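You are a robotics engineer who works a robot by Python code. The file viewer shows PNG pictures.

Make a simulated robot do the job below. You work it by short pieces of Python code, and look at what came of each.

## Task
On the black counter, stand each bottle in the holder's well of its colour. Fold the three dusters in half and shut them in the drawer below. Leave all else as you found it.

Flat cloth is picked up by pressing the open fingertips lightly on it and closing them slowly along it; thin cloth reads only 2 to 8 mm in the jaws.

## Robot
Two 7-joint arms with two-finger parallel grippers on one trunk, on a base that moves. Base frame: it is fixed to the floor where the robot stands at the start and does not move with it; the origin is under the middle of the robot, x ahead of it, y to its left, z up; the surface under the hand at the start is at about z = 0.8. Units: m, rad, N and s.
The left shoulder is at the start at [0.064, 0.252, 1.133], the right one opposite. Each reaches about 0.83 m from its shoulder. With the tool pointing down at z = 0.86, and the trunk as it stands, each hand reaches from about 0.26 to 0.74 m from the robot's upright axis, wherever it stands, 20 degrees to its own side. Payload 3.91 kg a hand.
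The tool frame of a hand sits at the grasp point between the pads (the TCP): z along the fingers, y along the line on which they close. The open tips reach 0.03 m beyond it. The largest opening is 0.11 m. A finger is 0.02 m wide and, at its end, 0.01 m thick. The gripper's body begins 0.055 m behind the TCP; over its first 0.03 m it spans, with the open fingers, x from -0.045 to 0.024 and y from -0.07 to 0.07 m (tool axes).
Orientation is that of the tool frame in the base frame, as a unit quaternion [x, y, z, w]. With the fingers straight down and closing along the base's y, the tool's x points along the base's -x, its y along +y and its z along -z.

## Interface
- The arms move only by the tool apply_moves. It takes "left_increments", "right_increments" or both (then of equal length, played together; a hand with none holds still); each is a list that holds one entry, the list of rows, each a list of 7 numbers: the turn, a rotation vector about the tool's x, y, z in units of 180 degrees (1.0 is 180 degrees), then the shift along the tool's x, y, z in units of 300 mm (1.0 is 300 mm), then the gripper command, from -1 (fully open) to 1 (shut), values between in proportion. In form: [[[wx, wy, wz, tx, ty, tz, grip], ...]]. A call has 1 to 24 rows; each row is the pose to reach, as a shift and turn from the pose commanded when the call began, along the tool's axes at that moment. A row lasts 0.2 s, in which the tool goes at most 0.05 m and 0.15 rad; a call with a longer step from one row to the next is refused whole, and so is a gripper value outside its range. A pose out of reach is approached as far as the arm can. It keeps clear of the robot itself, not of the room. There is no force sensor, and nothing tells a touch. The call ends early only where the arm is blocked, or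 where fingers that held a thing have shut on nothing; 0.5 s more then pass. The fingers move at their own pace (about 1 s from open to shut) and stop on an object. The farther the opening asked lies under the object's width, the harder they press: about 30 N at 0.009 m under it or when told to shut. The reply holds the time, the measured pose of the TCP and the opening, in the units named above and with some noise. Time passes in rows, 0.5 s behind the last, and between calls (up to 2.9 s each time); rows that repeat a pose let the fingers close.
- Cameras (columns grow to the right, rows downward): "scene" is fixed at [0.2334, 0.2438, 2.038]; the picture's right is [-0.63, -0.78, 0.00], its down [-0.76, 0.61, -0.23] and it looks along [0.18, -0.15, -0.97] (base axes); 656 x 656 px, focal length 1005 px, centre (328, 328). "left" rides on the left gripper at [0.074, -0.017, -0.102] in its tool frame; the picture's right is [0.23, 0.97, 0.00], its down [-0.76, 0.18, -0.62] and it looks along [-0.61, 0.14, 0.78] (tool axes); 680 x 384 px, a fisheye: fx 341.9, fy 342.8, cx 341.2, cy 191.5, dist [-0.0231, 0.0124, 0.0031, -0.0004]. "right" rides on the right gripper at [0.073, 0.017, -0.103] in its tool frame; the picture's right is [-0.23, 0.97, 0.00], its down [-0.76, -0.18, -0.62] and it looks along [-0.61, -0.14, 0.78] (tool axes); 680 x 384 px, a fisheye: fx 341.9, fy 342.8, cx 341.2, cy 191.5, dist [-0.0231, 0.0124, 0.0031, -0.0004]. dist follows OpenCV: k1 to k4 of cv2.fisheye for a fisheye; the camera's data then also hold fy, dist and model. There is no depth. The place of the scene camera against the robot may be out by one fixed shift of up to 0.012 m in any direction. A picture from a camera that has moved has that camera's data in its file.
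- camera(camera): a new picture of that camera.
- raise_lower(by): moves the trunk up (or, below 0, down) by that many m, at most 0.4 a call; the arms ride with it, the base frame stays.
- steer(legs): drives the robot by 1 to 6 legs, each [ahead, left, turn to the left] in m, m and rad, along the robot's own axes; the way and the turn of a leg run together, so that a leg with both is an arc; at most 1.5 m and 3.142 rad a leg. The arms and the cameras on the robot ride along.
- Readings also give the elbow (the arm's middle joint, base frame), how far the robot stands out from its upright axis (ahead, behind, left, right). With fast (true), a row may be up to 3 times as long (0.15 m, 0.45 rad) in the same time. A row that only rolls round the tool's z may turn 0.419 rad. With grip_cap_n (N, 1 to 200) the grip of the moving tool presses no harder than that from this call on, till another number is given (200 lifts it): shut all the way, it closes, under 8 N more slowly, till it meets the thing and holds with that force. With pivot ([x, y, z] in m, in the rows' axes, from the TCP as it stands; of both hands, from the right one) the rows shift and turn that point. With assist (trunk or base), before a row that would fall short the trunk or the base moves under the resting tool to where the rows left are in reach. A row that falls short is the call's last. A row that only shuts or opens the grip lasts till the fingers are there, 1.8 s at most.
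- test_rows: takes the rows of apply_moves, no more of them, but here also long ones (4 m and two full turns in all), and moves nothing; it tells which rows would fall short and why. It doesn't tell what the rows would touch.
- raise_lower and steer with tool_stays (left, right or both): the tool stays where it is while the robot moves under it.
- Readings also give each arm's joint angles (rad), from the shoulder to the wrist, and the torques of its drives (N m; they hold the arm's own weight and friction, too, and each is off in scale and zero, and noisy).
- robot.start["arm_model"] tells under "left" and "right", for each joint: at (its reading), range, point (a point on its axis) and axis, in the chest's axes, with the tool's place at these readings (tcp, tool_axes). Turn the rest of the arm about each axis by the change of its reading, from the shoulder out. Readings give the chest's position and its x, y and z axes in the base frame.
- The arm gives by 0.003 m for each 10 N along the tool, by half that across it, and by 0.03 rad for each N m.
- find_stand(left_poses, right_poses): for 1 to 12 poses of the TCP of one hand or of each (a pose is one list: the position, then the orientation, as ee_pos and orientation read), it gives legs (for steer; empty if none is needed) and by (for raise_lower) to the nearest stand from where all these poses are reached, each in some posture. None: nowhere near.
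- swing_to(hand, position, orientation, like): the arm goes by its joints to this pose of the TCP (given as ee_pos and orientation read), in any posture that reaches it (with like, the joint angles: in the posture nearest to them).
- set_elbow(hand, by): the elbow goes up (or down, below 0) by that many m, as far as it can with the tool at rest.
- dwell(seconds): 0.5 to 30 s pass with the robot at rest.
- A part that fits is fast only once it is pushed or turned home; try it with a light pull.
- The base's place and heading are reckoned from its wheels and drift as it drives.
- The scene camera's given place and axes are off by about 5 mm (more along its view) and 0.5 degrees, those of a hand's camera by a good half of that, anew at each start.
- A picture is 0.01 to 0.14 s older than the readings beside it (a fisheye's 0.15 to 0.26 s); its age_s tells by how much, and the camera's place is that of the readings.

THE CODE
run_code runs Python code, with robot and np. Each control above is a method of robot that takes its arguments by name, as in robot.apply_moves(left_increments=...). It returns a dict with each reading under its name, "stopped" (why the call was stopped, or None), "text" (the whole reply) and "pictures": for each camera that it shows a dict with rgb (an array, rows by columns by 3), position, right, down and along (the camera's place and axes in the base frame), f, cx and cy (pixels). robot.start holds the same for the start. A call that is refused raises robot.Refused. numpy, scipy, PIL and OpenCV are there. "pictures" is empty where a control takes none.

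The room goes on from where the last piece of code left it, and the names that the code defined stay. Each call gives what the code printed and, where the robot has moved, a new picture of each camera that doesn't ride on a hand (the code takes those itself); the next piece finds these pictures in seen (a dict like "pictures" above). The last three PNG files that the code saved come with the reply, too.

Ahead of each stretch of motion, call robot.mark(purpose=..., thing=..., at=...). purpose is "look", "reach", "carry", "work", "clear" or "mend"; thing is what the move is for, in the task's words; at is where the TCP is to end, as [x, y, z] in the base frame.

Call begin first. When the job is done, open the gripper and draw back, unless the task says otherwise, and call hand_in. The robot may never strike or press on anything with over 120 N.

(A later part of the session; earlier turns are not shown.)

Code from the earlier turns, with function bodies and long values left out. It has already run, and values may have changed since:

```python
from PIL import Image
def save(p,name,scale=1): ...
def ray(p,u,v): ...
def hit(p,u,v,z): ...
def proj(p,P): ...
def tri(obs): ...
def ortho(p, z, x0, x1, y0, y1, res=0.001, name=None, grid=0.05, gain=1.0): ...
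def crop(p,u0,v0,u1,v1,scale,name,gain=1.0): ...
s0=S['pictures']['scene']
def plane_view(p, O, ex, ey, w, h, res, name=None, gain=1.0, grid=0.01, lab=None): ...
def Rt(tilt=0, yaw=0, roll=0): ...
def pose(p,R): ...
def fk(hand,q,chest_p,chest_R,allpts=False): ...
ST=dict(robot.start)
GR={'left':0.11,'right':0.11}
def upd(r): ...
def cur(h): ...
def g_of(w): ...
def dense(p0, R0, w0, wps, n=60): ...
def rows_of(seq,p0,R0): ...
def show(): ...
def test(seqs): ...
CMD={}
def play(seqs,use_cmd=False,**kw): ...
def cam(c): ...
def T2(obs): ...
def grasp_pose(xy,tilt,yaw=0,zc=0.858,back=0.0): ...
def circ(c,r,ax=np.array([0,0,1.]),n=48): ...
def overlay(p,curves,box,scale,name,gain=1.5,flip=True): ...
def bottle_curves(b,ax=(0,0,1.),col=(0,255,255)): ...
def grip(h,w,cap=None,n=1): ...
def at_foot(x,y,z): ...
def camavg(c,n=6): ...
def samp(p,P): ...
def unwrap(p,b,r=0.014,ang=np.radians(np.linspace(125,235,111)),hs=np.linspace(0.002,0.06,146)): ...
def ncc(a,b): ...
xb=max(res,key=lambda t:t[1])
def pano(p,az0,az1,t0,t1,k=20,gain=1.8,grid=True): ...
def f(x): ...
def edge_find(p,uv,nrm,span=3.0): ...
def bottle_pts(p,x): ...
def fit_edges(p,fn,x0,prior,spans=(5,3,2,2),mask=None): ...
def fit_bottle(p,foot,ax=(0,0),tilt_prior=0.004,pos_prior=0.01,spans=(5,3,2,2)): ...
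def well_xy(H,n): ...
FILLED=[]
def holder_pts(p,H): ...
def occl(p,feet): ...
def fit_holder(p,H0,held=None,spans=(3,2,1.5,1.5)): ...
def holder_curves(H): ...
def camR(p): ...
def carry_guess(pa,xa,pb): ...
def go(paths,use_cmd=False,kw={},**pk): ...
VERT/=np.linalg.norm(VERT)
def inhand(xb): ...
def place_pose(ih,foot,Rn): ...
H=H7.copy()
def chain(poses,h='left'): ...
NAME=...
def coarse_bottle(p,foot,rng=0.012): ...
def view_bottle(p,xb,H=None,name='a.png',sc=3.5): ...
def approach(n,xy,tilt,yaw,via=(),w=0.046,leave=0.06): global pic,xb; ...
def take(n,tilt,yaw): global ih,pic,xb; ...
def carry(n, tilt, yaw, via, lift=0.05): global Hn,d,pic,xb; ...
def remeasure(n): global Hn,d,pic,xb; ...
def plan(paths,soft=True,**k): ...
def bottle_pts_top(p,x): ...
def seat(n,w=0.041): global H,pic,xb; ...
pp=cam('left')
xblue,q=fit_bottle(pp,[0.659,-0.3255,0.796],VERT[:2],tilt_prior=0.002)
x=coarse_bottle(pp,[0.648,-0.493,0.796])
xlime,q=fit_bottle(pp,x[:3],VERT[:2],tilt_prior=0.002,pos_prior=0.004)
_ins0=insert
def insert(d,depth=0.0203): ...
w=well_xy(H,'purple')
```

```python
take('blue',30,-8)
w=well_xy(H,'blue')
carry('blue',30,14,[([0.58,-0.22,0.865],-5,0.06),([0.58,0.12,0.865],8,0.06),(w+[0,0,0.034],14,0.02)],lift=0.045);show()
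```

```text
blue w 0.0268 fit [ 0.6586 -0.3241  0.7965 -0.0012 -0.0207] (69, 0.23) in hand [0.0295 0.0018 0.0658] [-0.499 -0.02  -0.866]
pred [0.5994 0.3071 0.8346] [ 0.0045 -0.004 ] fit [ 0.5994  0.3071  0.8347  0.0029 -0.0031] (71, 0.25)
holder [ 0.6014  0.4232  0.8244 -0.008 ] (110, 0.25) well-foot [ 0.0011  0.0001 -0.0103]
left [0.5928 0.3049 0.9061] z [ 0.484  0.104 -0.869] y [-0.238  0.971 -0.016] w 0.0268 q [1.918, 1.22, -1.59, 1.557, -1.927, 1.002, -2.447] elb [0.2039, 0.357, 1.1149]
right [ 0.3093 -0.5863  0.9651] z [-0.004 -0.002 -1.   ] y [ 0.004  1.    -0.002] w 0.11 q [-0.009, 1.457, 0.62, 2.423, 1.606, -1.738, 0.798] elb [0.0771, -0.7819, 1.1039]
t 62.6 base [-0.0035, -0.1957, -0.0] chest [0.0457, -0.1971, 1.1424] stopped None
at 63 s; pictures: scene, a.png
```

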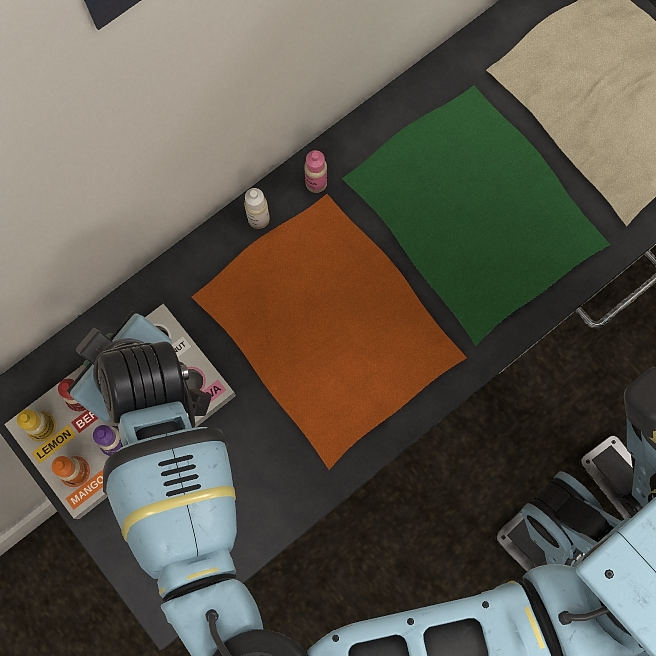

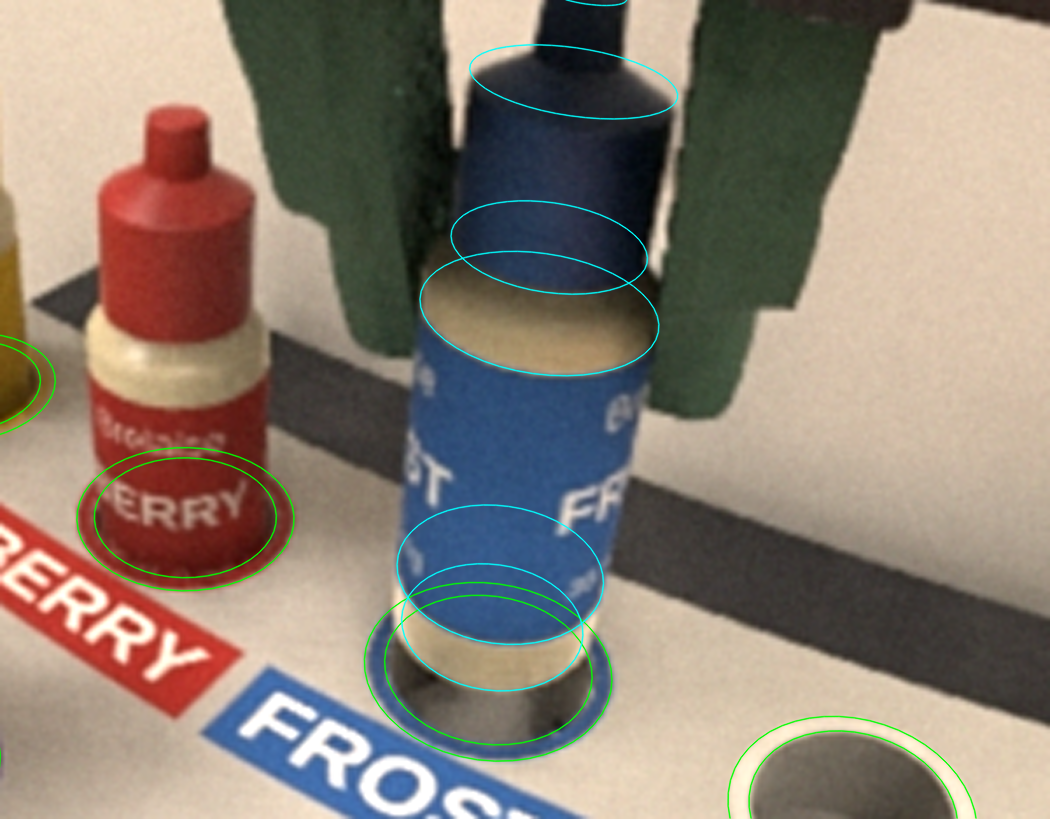

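```python
seat('blue')
approach('white',(0.6516,0.049),25,0,via=[(np.array([0.585,0.12,0.945]),Rt(26,4),0.046,0.05)],w=0.046,leave=0.07);show()
```

```text
blue slip [-0.      0.     -0.0001] tilt [ 0.004 -0.004] (49, 0.31) well-foot [-0.0004 -0.0005  0.0178] (133, 0.38) arm err [-0.0015  0.0002  0.0027]
white coarse [0.6516 0.047  0.797 ] fit [ 0.654   0.048   0.7965  0.0031 -0.0058] (72, 0.19)
left [0.6192 0.049  0.9261] z [ 0.422  0.    -0.907] y [0. 1. 0.] w 0.0448 q [1.998, 0.773, -1.604, 1.658, -1.962, 1.243, -2.187] elb [0.322, 0.2669, 1.119]
right [ 0.3093 -0.5864  0.9651] z [-0.004 -0.002 -1.   ] y [ 0.002  1.    -0.002] w 0.11 q [-0.007, 1.456, 0.623, 2.423, 1.611, -1.742, 0.799] elb [0.0769, -0.7819, 1.1019]
t 67.3 base [-0.0035, -0.1957, -0.0] chest [0.0462, -0.197, 1.141] stopped None
at 67 s; pictures: scene, b.png, a.png
```

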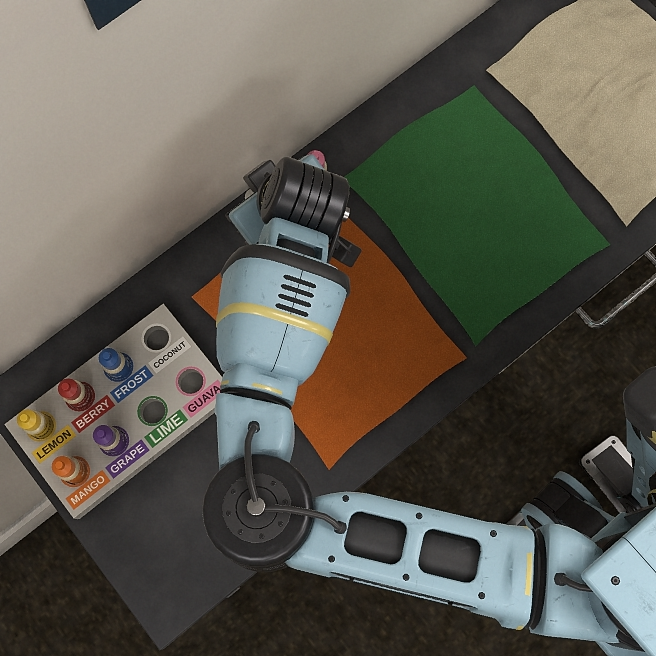

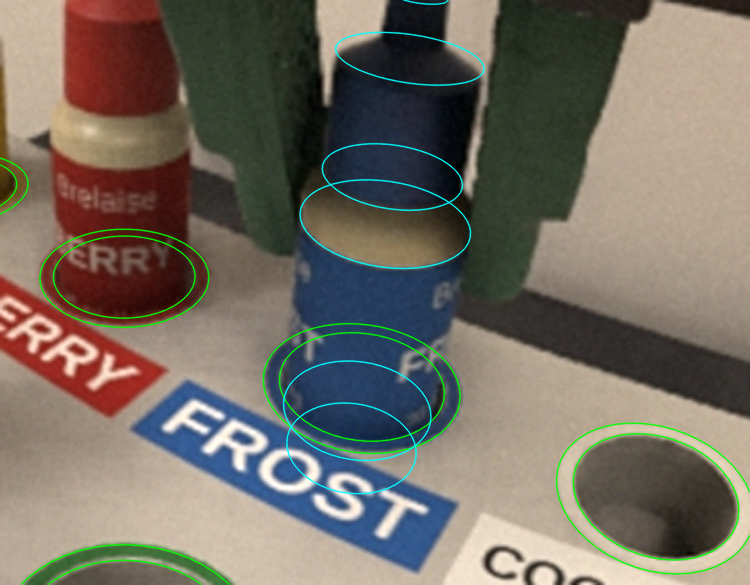

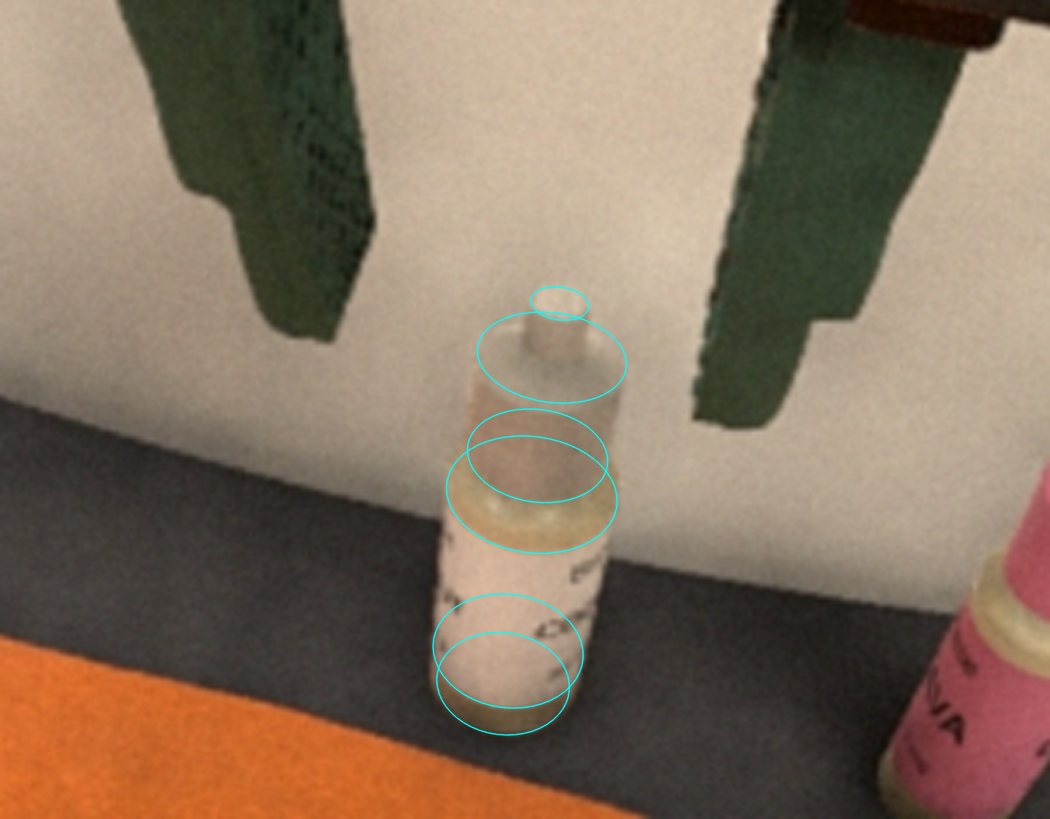

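```python
def insert(d,depth=0.019): return _ins0(d,0.0192)
take('white',25,0)
w=well_xy(H,'white')
carry('white',25,10,[(w+[0.005,-0.03,0.038],9,0.03),(w+[0,0,0.032],10,0.015)],lift=0.058);show()
```

```text
white w 0.0268 fit [ 0.6531  0.048   0.7974 -0.0027  0.0092] (68, 0.19) in hand [ 0.0251 -0.0003  0.0677] [-0.419  0.014 -0.908]
STOPPED stopped in row 4 (left hand): the held thing left the tool; the commanded pose is now the measured one
t: 71.4
left_ee_pos: [0.6312, 0.104, 0.9308]
left_orientation: [-0.024, 0.977, 0.008, 0.214]
left_grip_width: 0.0116
left_joint angles: [2.0, 0.846, -1.6, 1.59, -1.929, 1.22, -2.279]
left_joint torques: [16.15, 0.6, 9.44, -1.08, -0.46, -0.37, 0.14]
left_elbow: [0.3051, 0.2851, 1.1229]
right_ee_pos: [0.3096, -0.5869, 0.9647]
right_orientation: [0.002, 1.0, 0.0, -0.002]
right_grip_width: 0.11
right_joint angles: [-0.012, 1.456, 0.616, 2.421, 1.604, -1.737, 0.798]
right_joint torques: [5.61, 11.27, 6.18, 0.35, 0.0, 0.07, 0.04]
right_elbow: [0.0762, -0.782, 1.1039]
left joints allow a turn about the tool's z of: [0.698, -5.934]
trunk travel left (down, up): [-0.398, 0.117]
robot x, y, heading: [-0.0035, -0.1957, -0.0]
stands out: [0.65, 0.29, 0.55, 0.66]
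chest position: [0.046, -0.1976, 1.1431]
chest axes: [[0.8907, 0.0016, -0.4546], [-0.0016, 1.0, 0.0005], [0.4546, 0.0003, 0.8907]]
stopped in row 4 (left hand): the held thing left the tool; the commanded pose is now the measured one
pred [0.6363 0.1048 0.8588] [-0.0007  0.0067] fit [0.6378 0.1047 0.8583 0.001  0.0053] (9, 0.21)
holder [ 0.6022  0.4186  0.8257 -0.0055] (100, 0.19) well-foot [-0.0365  0.1399 -0.0326]
left [0.6312 0.104  0.9308] z [ 0.417  0.026 -0.908] y [-0.05   0.999  0.005] w 0.0116 q [2.0, 0.846, -1.6, 1.59, -1.929, 1.22, -2.279] elb [0.3051, 0.2851, 1.1229]
right [ 0.3096 -0.5869  0.9647] z [-0.004  0.    -1.   ] y [ 0.004  1.    -0.   ] w 0.11 q [-0.012, 1.456, 0.616, 2.421, 1.604, -1.737, 0.798] elb [0.0762, -0.782, 1.1039]
t 71.4 base [-0.0035, -0.1957, -0.0] chest [0.046, -0.1976, 1.1431] stopped stopped in row 4 (left hand): the held thing left the tool; the commanded pose is now the measured one
at 72 s; pictures: scene, a.png
```

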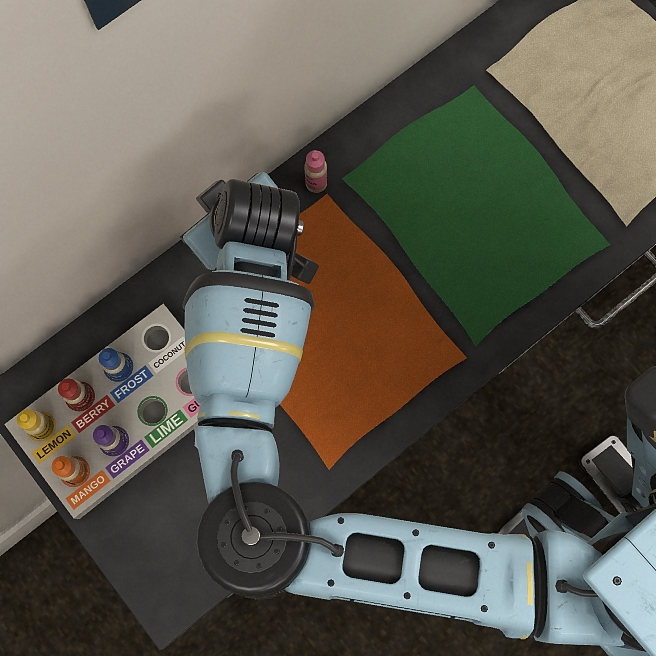

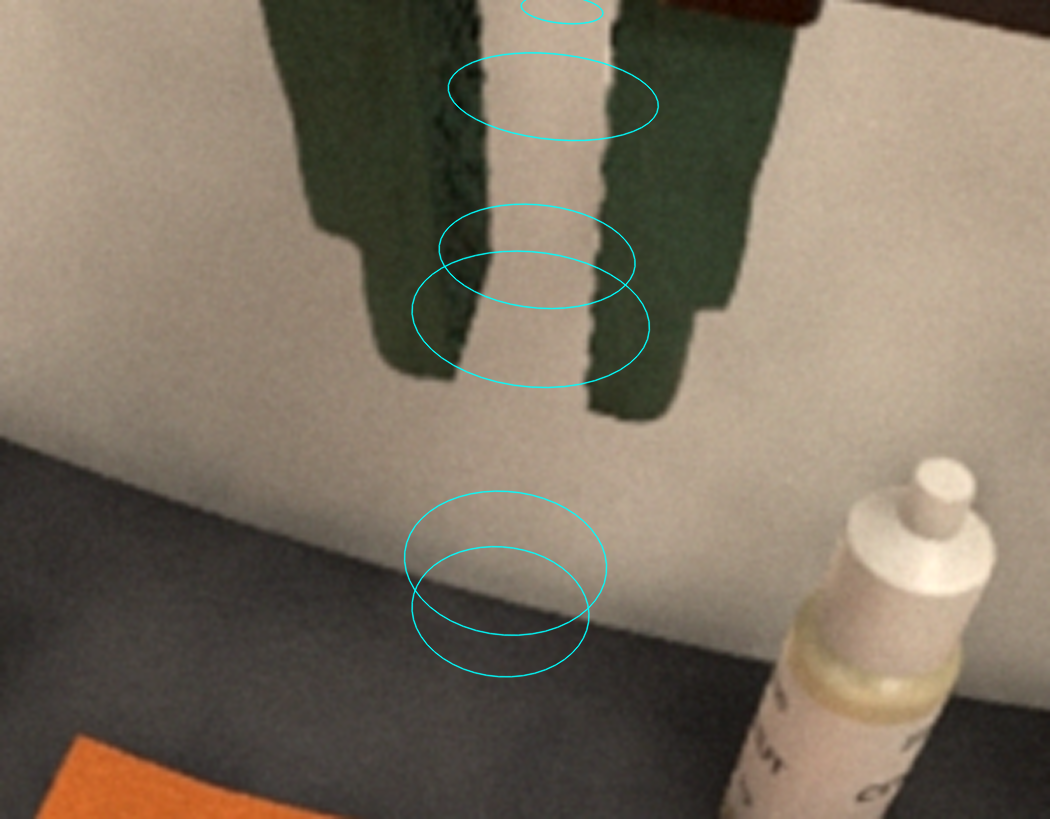

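```python
pa=cam('left')
robot.mark(purpose='mend',thing=NAME['white'],at=[0.648,0.048,0.865])
upd(robot.dwell(seconds=0.5));show()
pb=cam('left')
for p in(pa,pb):
    x=coarse_bottle(p,[0.654,0.05,0.797]);xw,q=fit_bottle(p,x[:3],x[3:],tilt_prior=0.03);print(xw.round(4),q)
save(pb,'l.png',2);view_bottle(pb,xw)
print(ST['text'])
```

```text
left [0.631  0.1045 0.9305] z [ 0.419  0.026 -0.907] y [-0.052  0.999  0.005] w 0.0 q [1.998, 0.846, -1.599, 1.59, -1.929, 1.218, -2.279] elb [0.3051, 0.2851, 1.1229]
right [ 0.3094 -0.5864  0.9651] z [-0.004 -0.002 -1.   ] y [ 0.002  1.    -0.002] w 0.11 q [-0.01, 1.457, 0.616, 2.421, 1.604, -1.737, 0.798] elb [0.0769, -0.782, 1.104]
t 72.3 base [-0.0035, -0.1957, -0.0] chest [0.0458, -0.197, 1.1434] stopped None
[ 0.6523  0.0482  0.7966  0.0123 -0.0097] (57, 0.19)
[ 0.6518  0.0483  0.7966  0.0095 -0.0078] (53, 0.15)
t: 72.3
left_ee_pos: [0.631, 0.1045, 0.9305]
left_orientation: [-0.025, 0.976, 0.008, 0.215]
left_grip_width: 0.0
left_joint angles: [1.998, 0.846, -1.599, 1.59, -1.929, 1.218, -2.279]
left_joint torques: [16.66, 0.06, 9.07, -0.58, -0.44, -0.33, -0.01]
left_elbow: [0.3051, 0.2851, 1.1229]
right_ee_pos: [0.3094, -0.5864, 0.9651]
right_orientation: [0.001, 1.0, -0.001, -0.002]
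right_grip_width: 0.11
right_joint angles: [-0.01, 1.457, 0.616, 2.421, 1.604, -1.737, 0.798]
right_joint torques: [4.87, 10.9, 6.51, -0.17, 0.01, 0.07, 0.07]
right_elbow: [0.0769, -0.782, 1.104]
trunk travel left (down, up): [-0.398, 0.117]
robot x, y, heading: [-0.0035, -0.1957, -0.0]
stands out: [0.65, 0.29, 0.55, 0.66]
chest position: [0.0458, -0.197, 1.1434]
chest axes: [[0.8908, 0.0015, -0.4543], [-0.0017, 1.0, 0.0], [0.4543, 0.0007, 0.8909]]
at 72 s; pictures: scene, l.png, a.png
```

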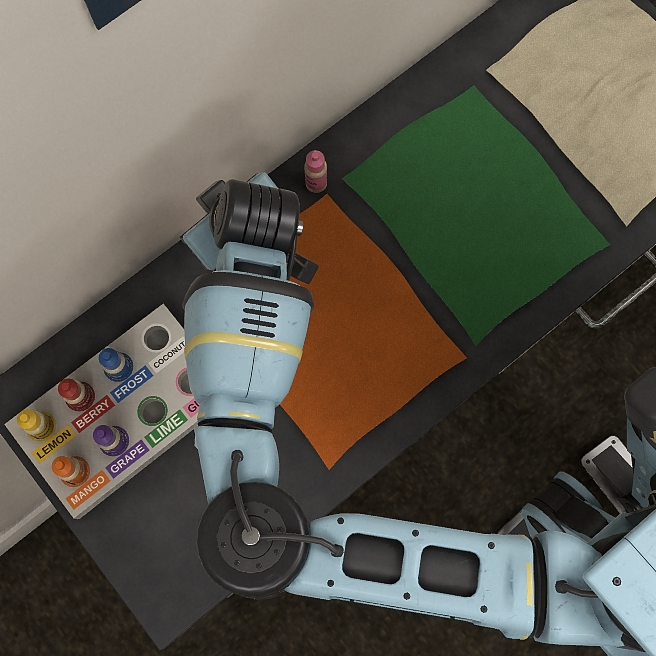

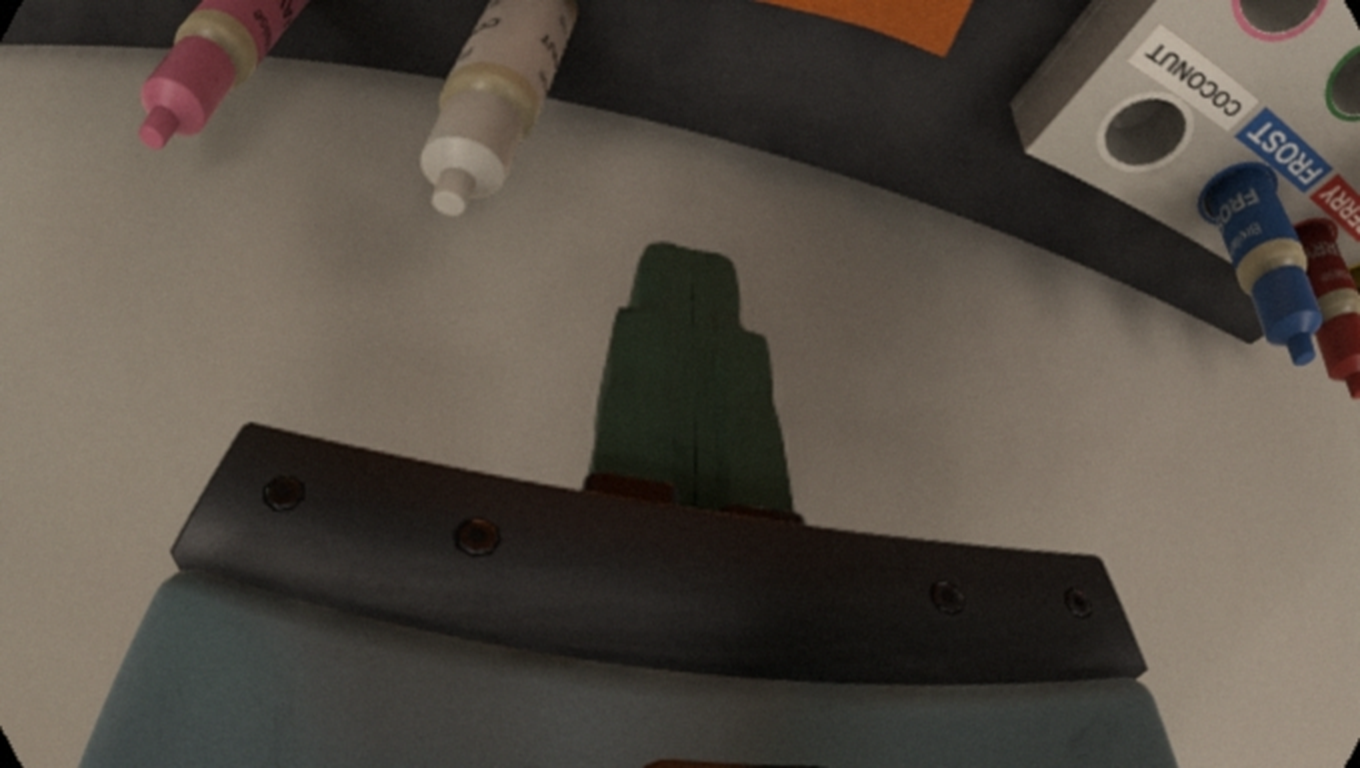

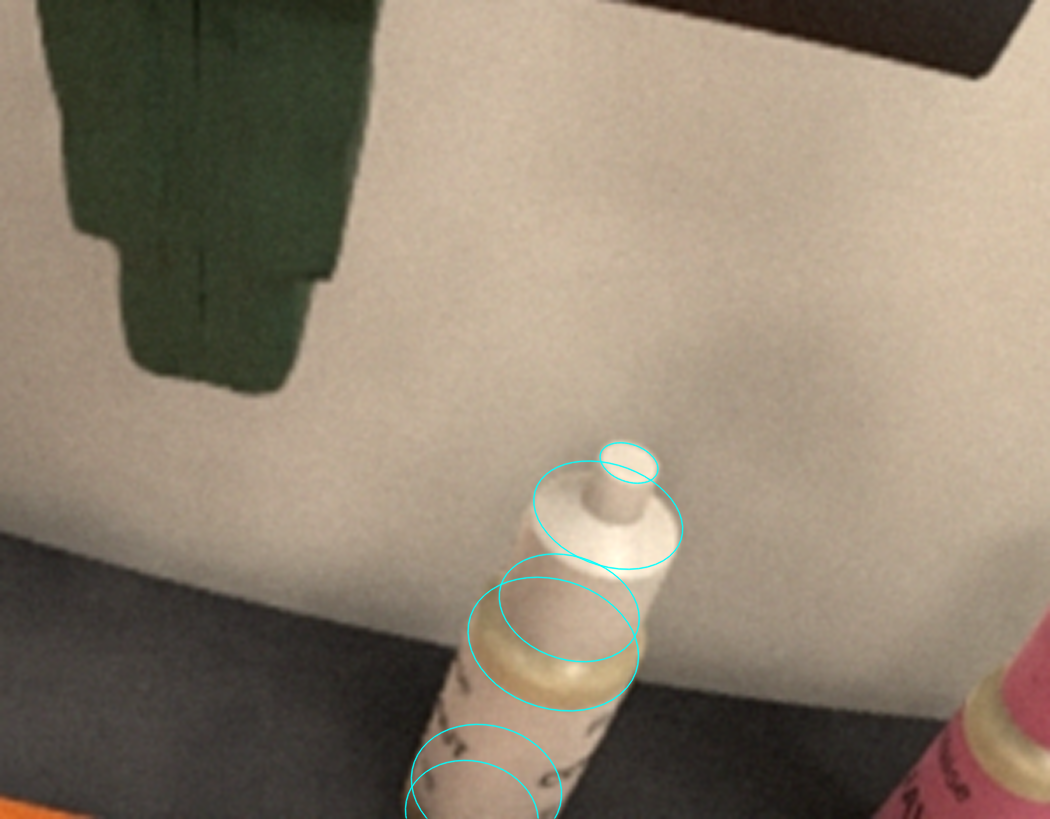

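```python
CMD['left']=cur('left');GR['left']=0.0
xy=(0.653,0.048)
pg,Rg=grasp_pose(xy,25,0,zc=0.797+0.051);z=Rg.as_matrix()[:,2]
robot.mark(purpose='mend',thing=NAME['white'],at=[float(v) for v in pg])
go({'left':[(pg-0.085*z,Rg,0.046,0.015),(pg-0.06*z,Rg,0.046)]},use_cmd=True,kw=dict(grip_cap_n=200),v=0.025);show()
pic=cam('left');xb,q=fit_bottle(pic,[0.653,0.048,0.797],VERT[:2],tilt_prior=0.002);print(xb.round(4),q)
assert ST['left_grip_width']>0.04
pg,Rg=grasp_pose(xb[:2],25,0,zc=0.797+0.051)
go({'left':[(pg,Rg,0.046)]},use_cmd=True)
p_open=cam('left')
grip('left',0.0,cap=20);print(cur('left')[0]-pg,ST['left_grip_width'],ST['left_joint torques'])
pic=cam('left');xb,q=fit_bottle(pic,xb[:3],xb[3:],tilt_prior=0.01,pos_prior=0.004);ih=inhand(xb);print(xb.round(4),q)
play({'left':[(pg+[0,0,h],Rg,0) for h in(0.002,0.004,0.005)]},use_cmd=True)
print(cur('left')[0]-pg,ST['left_grip_width'],ST['left_joint torques'])
p2=cam('left');x2,q=fit_bottle(p2,xb[:3]+[0,0,0.002],xb[3:],tilt_prior=0.01,pos_prior=0.004,spans=(8,5,3,2));print(x2.round(4),q)
Image.fromarray(np.hstack([overlay(p,[],(260,30,420,270),3,None,1.8) for p in(p_open,pic,p2)])).save('a.png')
```

```text
left [0.6222 0.0481 0.9139] z [ 0.42   0.005 -0.908] y [0.001 1.    0.006] w 0.0456 q [1.967, 0.761, -1.606, 1.635, -1.984, 1.225, -2.19] elb [0.3241, 0.263, 1.113]
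right [ 0.3093 -0.5864  0.9652] z [-0.004 -0.002 -1.   ] y [ 0.002  1.    -0.002] w 0.11 q [-0.01, 1.457, 0.616, 2.421, 1.604, -1.737, 0.798] elb [0.0769, -0.782, 1.104]
t 73.7 base [-0.0035, -0.1957, -0.0] chest [0.0457, -0.197, 1.1434] stopped None
[ 0.6528  0.0478  0.7966  0.0041 -0.0046] (69, 0.2)
[-0.00022995  0.00042911  0.00002431] 0.0272 [17.61, 0.54, 8.23, 0.07, -0.43, -0.41, 0.02]
[ 0.6523  0.0487  0.7968  0.0071 -0.0001] (71, 0.2)
[-0.00022995  0.00052911  0.00482431] 0.0272 [18.23, 1.34, 9.0, 0.59, -0.32, -0.32, -0.06]
[0.6525 0.0485 0.8015 0.007  0.0006] (67, 0.21)
at 77 s; pictures: scene, a.png
```

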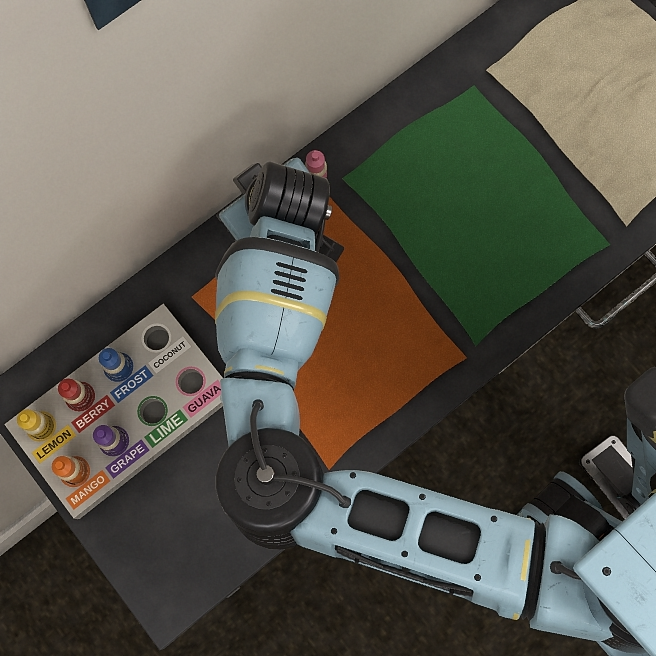

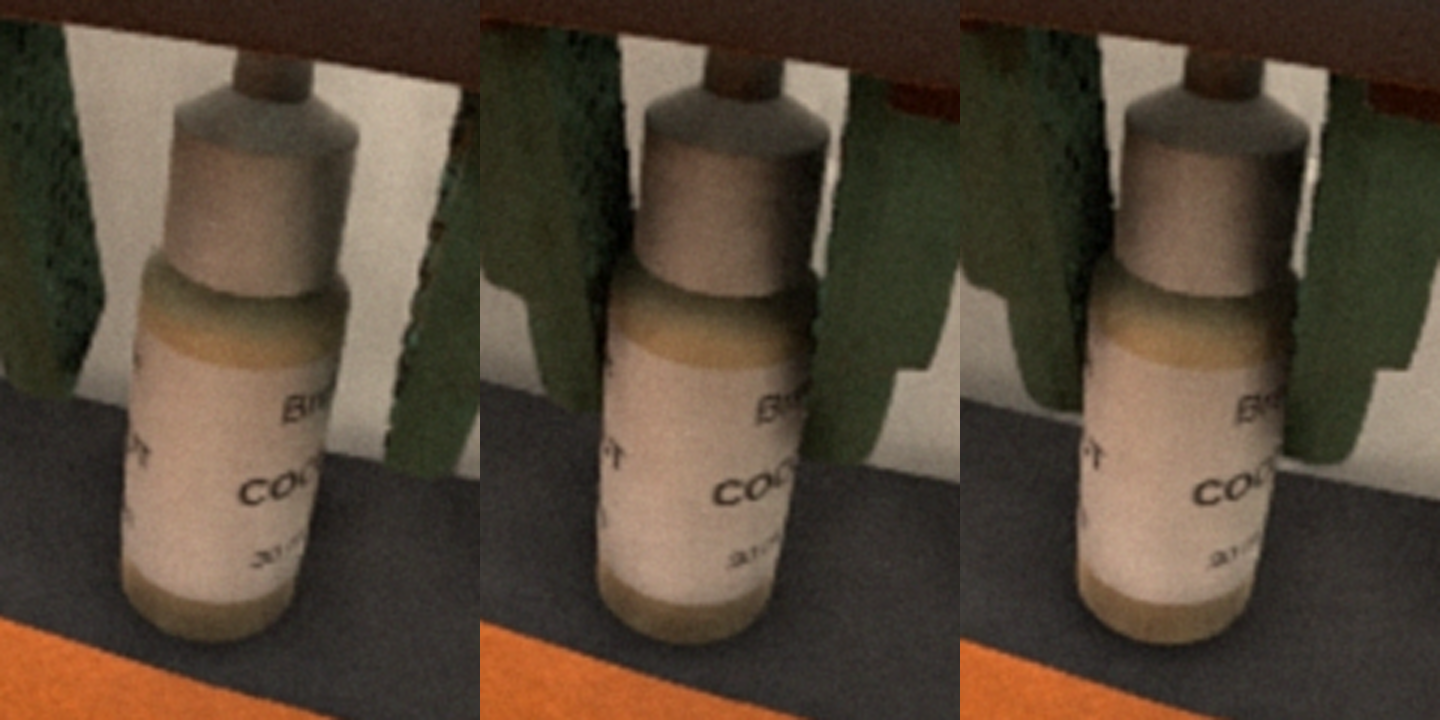

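```python
pic=p2;xb=x2;ih=inhand(xb)
w=well_xy(H,'white')
carry('white',25,10,[(w+[0.005,-0.03,0.038],9,0.03),(w+[0,0,0.032],10,0.015)],lift=0.052);show()
```

```text
pred [0.5998 0.2501 0.8313] [ 0.0044 -0.004 ] fit [ 0.5999  0.25    0.8298  0.0045 -0.0013] (68, 0.19)
holder [ 0.6019  0.422   0.8233 -0.0053] (125, 0.34) well-foot [ 0.0011 -0.002  -0.0066]
left [0.5949 0.2484 0.8934] z [ 0.417  0.074 -0.906] y [-0.173  0.985  0.   ] w 0.0268 q [1.916, 1.131, -1.593, 1.592, -1.918, 1.093, -2.412] elb [0.231, 0.3439, 1.1101]
right [ 0.3093 -0.5863  0.9651] z [-0.004 -0.002 -1.   ] y [ 0.002  1.    -0.002] w 0.11 q [-0.005, 1.456, 0.623, 2.423, 1.611, -1.742, 0.799] elb [0.0771, -0.782, 1.102]
t 79.4 base [-0.0035, -0.1957, -0.0] chest [0.0463, -0.1969, 1.141] stopped None
at 79 s; pictures: scene, a.png
```

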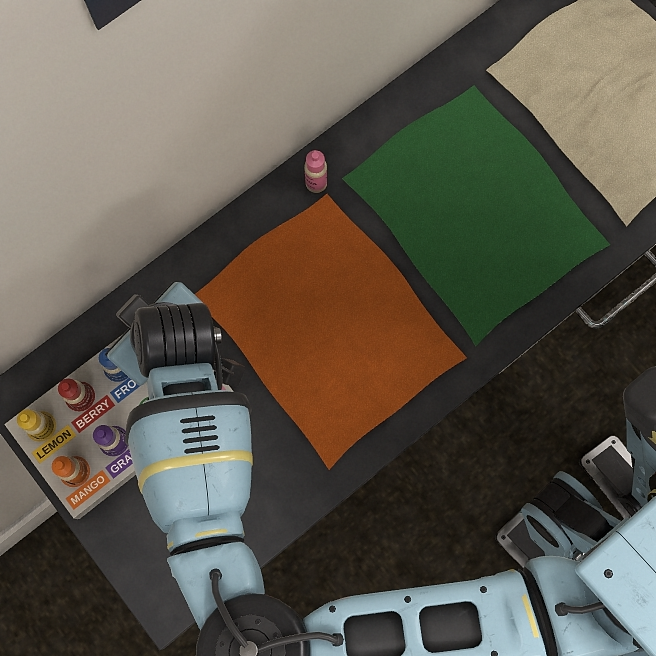

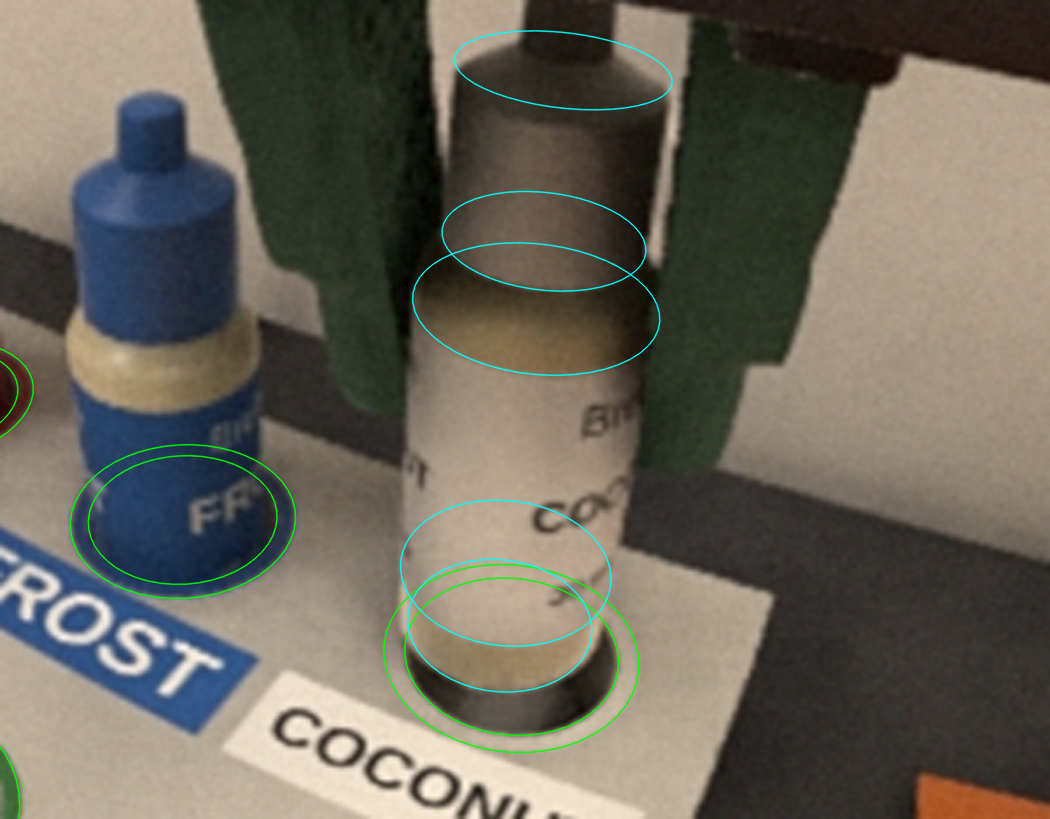

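```python
seat('white')
approach('pink',(0.644,-0.0415),25,0,via=[(np.array([0.585,0.04,0.94]),Rt(25,3),0.046,0.05)],w=0.046,leave=0.075);show()
```

```text
white slip [ 0.0001  0.0001 -0.0001] tilt [ 0.005 -0.004] (49, 0.22) well-foot [0.0002 0.0004 0.0187] (107, 0.24) arm err [-0.0001  0.0002  0.0009]
pink coarse [ 0.644  -0.0415  0.797 ] fit [ 0.6456 -0.0417  0.796   0.0047 -0.0047] (71, 0.16)
left [ 0.6129 -0.0417  0.9238] z [ 0.422  0.004 -0.907] y [-0.003  1.     0.003] w 0.0436 q [1.977, 0.574, -1.593, 1.637, -2.021, 1.319, -2.014] elb [0.3579, 0.211, 1.1138]
right [ 0.3093 -0.5864  0.9651] z [-0.004 -0.002 -1.   ] y [ 0.004  1.    -0.002] w 0.11 q [-0.012, 1.457, 0.616, 2.421, 1.604, -1.735, 0.798] elb [0.077, -0.7818, 1.1039]
t 84.8 base [-0.0035, -0.1957, -0.0] chest [0.0456, -0.197, 1.1433] stopped None
at 85 s; pictures: scene, b.png, a.png
```

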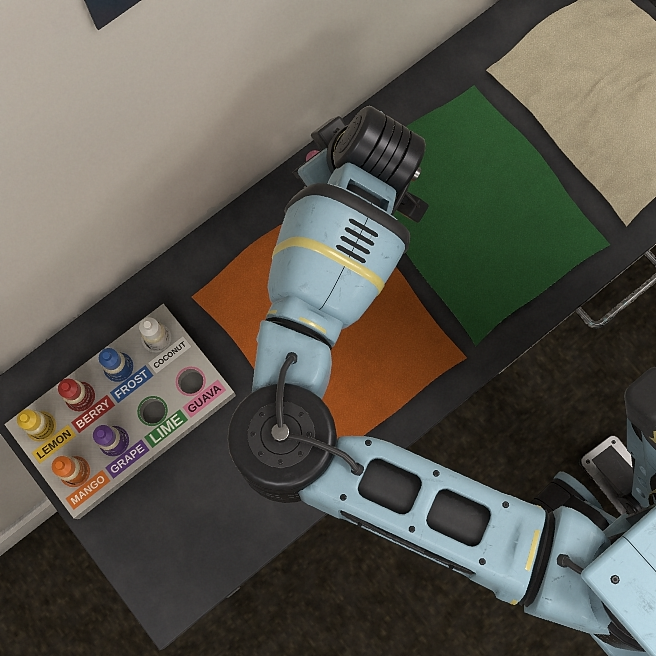

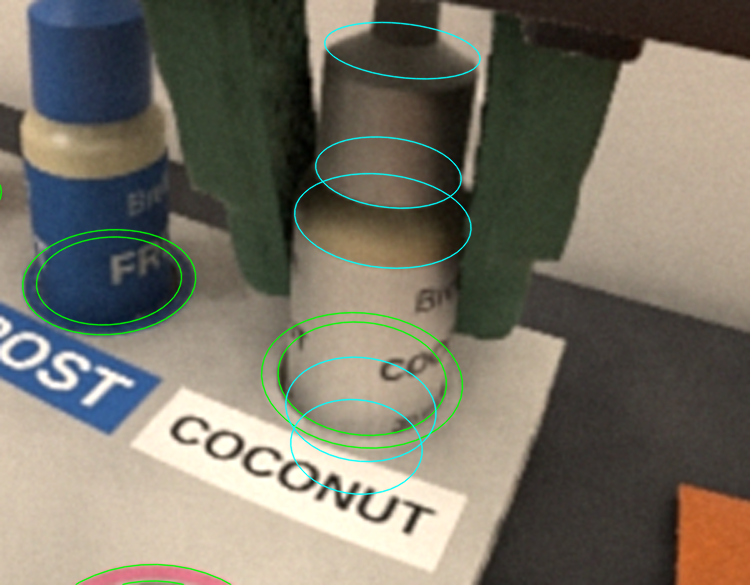

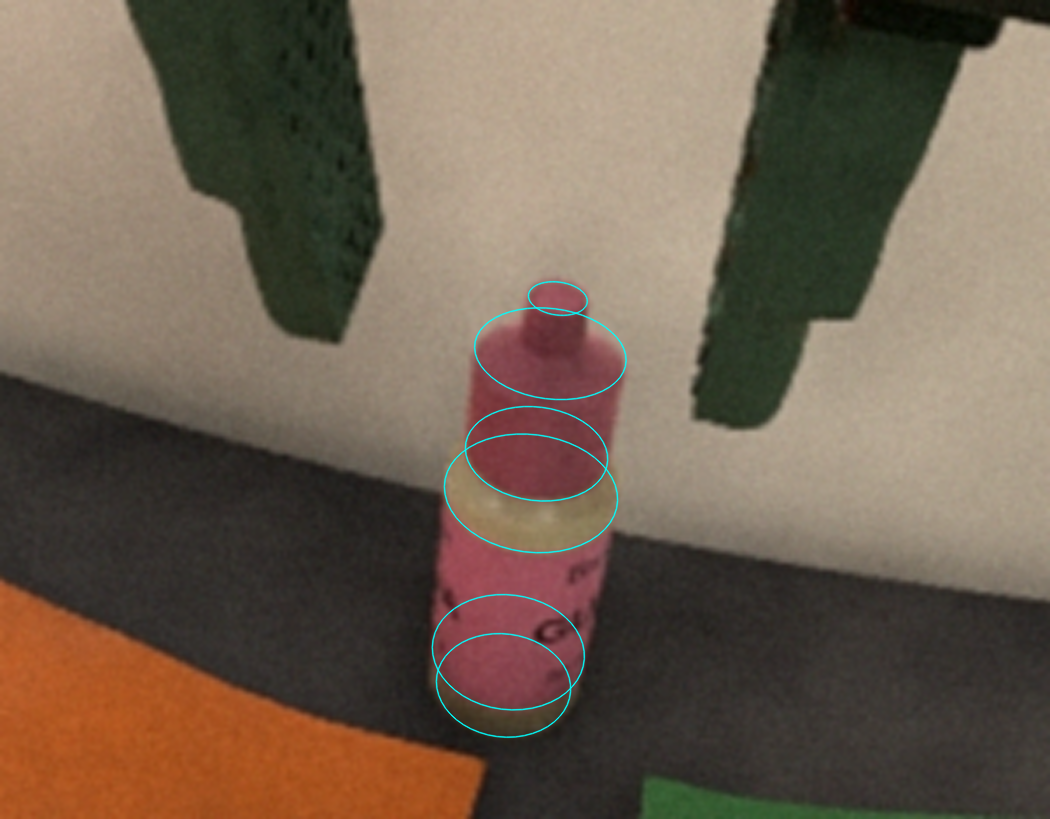

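```python
def take(n,tilt,yaw,h=0.052):
    global pic,xb,ih
    p,R=grasp_pose(xb[:2],tilt,yaw,zc=0.797+h)
    z=R.as_matrix()[:,2]
    go({'left':[(p-0.04*z,R,GR['left'],0.015),(p,R,GR['left'])]},use_cmd=True)
    grip('left',0.0,cap=20)
    pic=cam('left');xb,q=fit_bottle(pic,xb[:3],xb[3:],tilt_prior=0.01,pos_prior=0.004);ih=inhand(xb)
    print(n,'w',ST['left_grip_width'],'fit',xb.round(4),q,'in hand',ih[0].round(4),ih[1].round(3))
    assert 0.024<ST['left_grip_width']<0.030 and q[0]>45
take('pink',25,0)
w=well_xy(H,'pink')
carry('pink',25,10,[(w+[0.003,-0.04,0.038],9,0.03),(w+[0,0,0.032],10,0.015)],lift=0.058);show()
```

```text
pink w 0.0272 fit [ 0.6449 -0.0405  0.7967  0.0062  0.0033] (69, 0.25) in hand [0.0219 0.0003 0.0592] [-0.425  0.006 -0.905]
pred [0.5309 0.25   0.8317] [ 0.0003 -0.0014] fit [ 0.5312  0.2502  0.8313  0.0043 -0.0026] (70, 0.28)
holder [ 0.6021  0.4226  0.823  -0.0033] (131, 0.21) well-foot [ 0.0003 -0.0014 -0.0083]
left [0.5256 0.2483 0.8946] z [ 0.416  0.078 -0.906] y [-0.169  0.986  0.007] w 0.0272 q [1.955, 1.316, -1.665, 1.874, -1.979, 1.098, -2.3] elb [0.1748, 0.3701, 1.12]
right [ 0.3093 -0.5864  0.9652] z [-0.004  0.    -1.   ] y [ 0.002  1.    -0.   ] w 0.11 q [-0.007, 1.456, 0.621, 2.423, 1.609, -1.74, 0.799] elb [0.0772, -0.7819, 1.1031]
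t 90.2 base [-0.0035, -0.1957, -0.0] chest [0.0461, -0.1969, 1.1418] stopped None
at 90 s; pictures: scene, a.png
```

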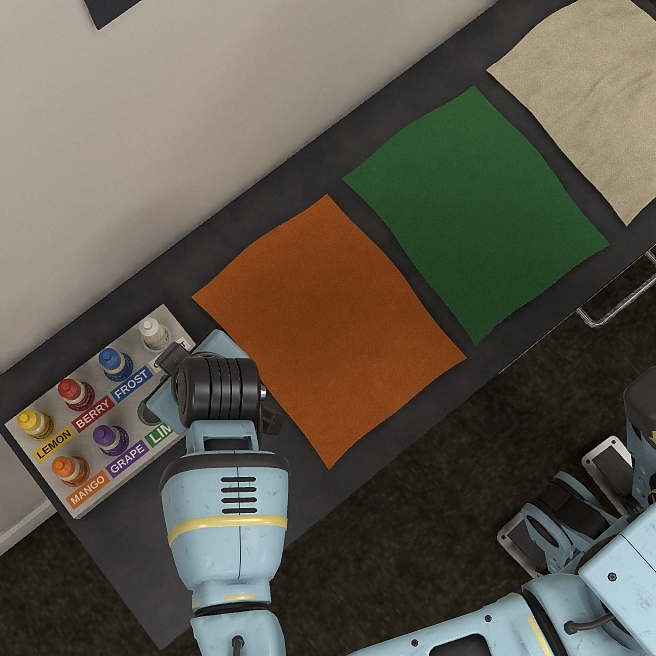

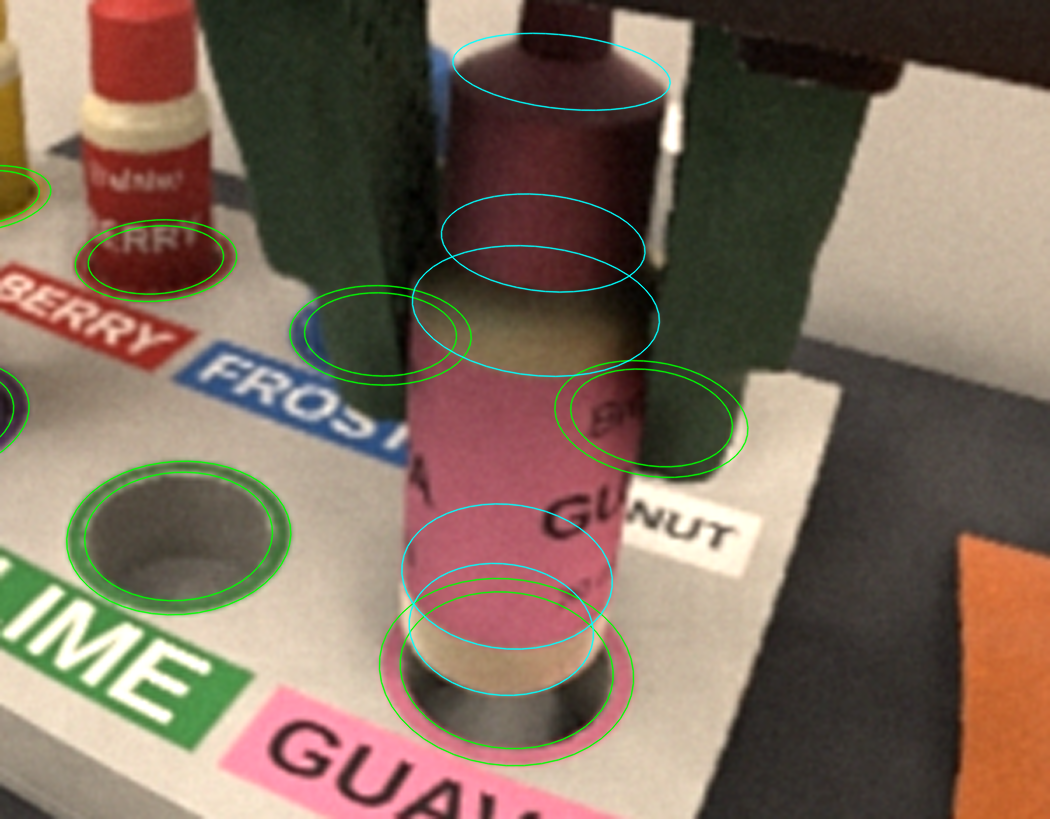

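```python
seat('pink')
s3=cam('scene')
ortho(s3,0.2,-0.25,0.5,-0.6,0.5,name='a.png',gain=2.0)
for t,y in((30,-12),(35,-20),(38,-25)):
    ps=[pose(*grasp_pose((0.651,-0.499),t,y,zc=0.849)),pose(*grasp_pose((0.651,-0.499),t,y,zc=0.90)),pose(*grasp_pose((0.531,0.306),t,20,zc=0.856))]
    print(t,y,robot.find_stand(left_poses=ps)['text'])
```

```text
pink slip [-0.0002  0.      0.0002] tilt [ 0.005 -0.004] (49, 0.25) well-foot [0.0007 0.0004 0.019 ] (113, 0.28) arm err [-0.      0.0009  0.0002]
30 -12 legs: [[0.075, -0.075, 0.0], [0.0, 0.0, -0.524]]
by: 0.0
35 -20 legs: [[0.15, -0.075, 0.0], [0.0, 0.0, -0.262]]
by: 0.0
38 -25 legs: [[0.075, -0.075, 0.0], [0.0, 0.0, -0.262]]
by: -0.1
at 92 s; pictures: scene, b.png, a.png
```

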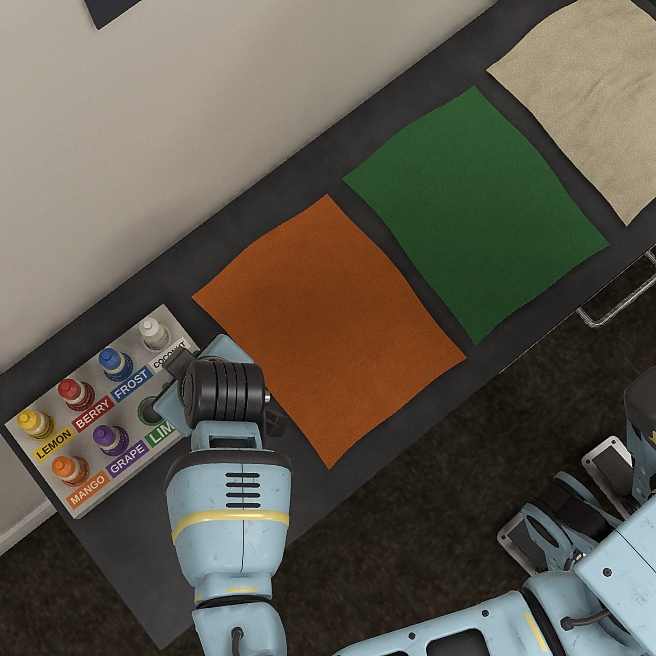

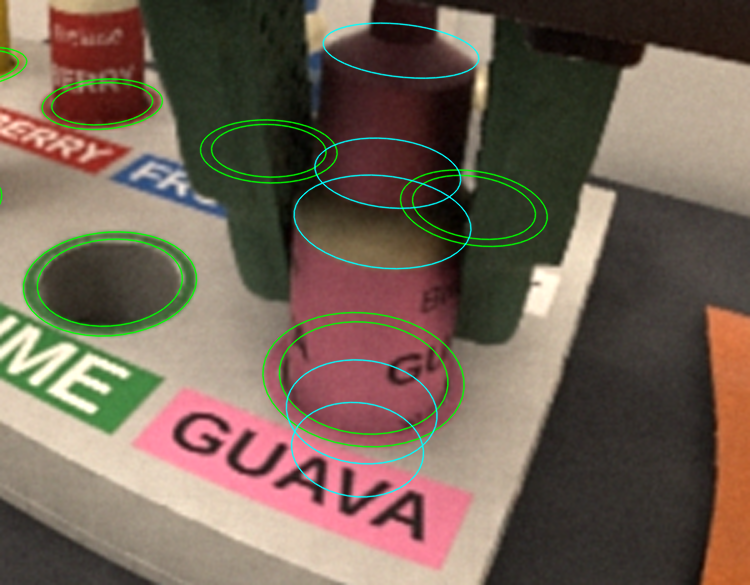

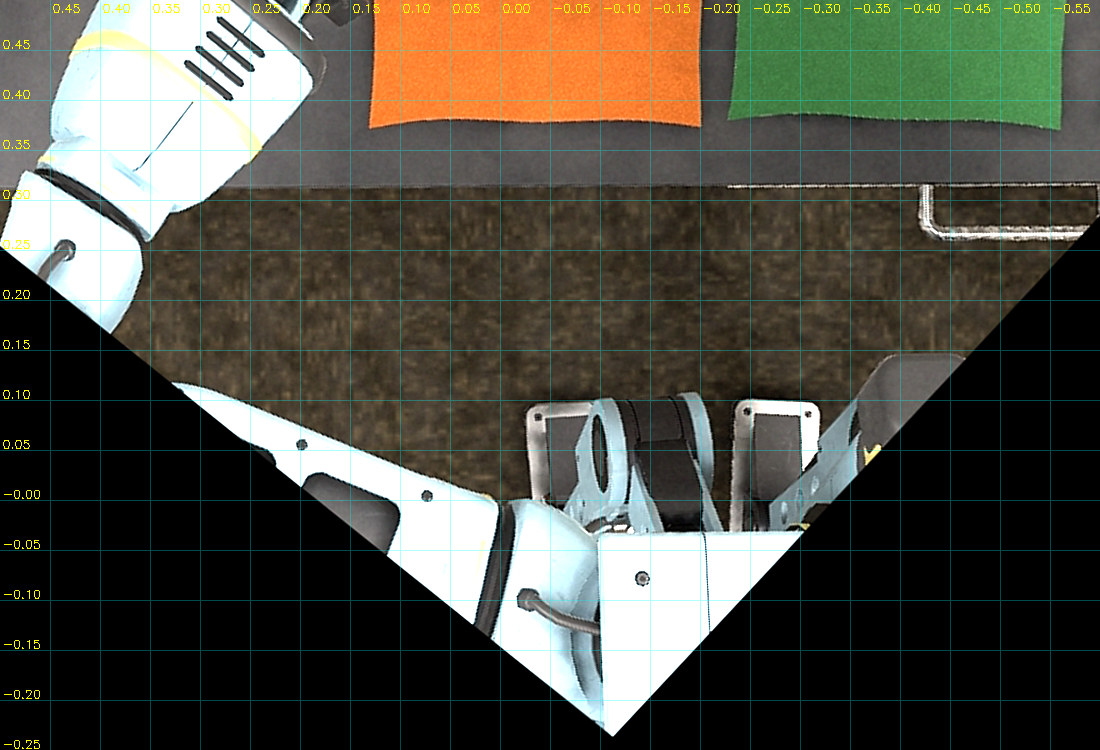

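```python
p,R=CMD['left'];back=(p-0.075*R.as_matrix()[:,2],R)
def sh(ps,dx,dy): return [(np.array(p)-[dx,dy,0],R) for p,R in ps]
wl=well_xy(H,'green')
for dy in(-0.13,-0.145):
  for t,y,y2 in((35,-20,15),(35,-20,22),(38,-25,20)):
    ps=[grasp_pose((0.651,-0.499),t,y,zc=0.85,back=0.06),grasp_pose((0.651,-0.499),t,y,zc=0.85),grasp_pose((0.651,-0.499),t,y,zc=0.90),grasp_pose((0.55,-0.1),t,0,zc=0.93),grasp_pose(wl,t,y2,zc=0.93),grasp_pose(wl,t,y2,zc=0.856)]
    print(dy,t,y,y2,chain([back]+sh(ps,0,dy))[:170])
print('cam housing',hit(s0,455,239,1.07).round(3))
ortho(s3,0.8,0.28,0.70,-0.60,0.22,res=0.0006,name='a.png',gain=1.2)
```

```text
-0.13 35 -20 15 left hand would fall short: row 3, 4 (row 3: the arm would meet the robot's body; short by 0.016 m and 0.0 rad; another posture of the arm reaches the last pose; with ass
-0.13 35 -20 22 left hand would fall short: row 3, 4 (row 3: the arm would meet the robot's body; short by 0.016 m and 0.0 rad; another posture of the arm reaches the last pose; with ass
-0.13 38 -25 20 every row is in reach
-0.145 35 -20 15 every row is in reach
-0.145 35 -20 22 every row is in reach
-0.145 38 -25 20 every row is in reach
cam housing [ 0.408 -0.061  1.07 ]
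at 92 s; pictures: scene, a.png
```

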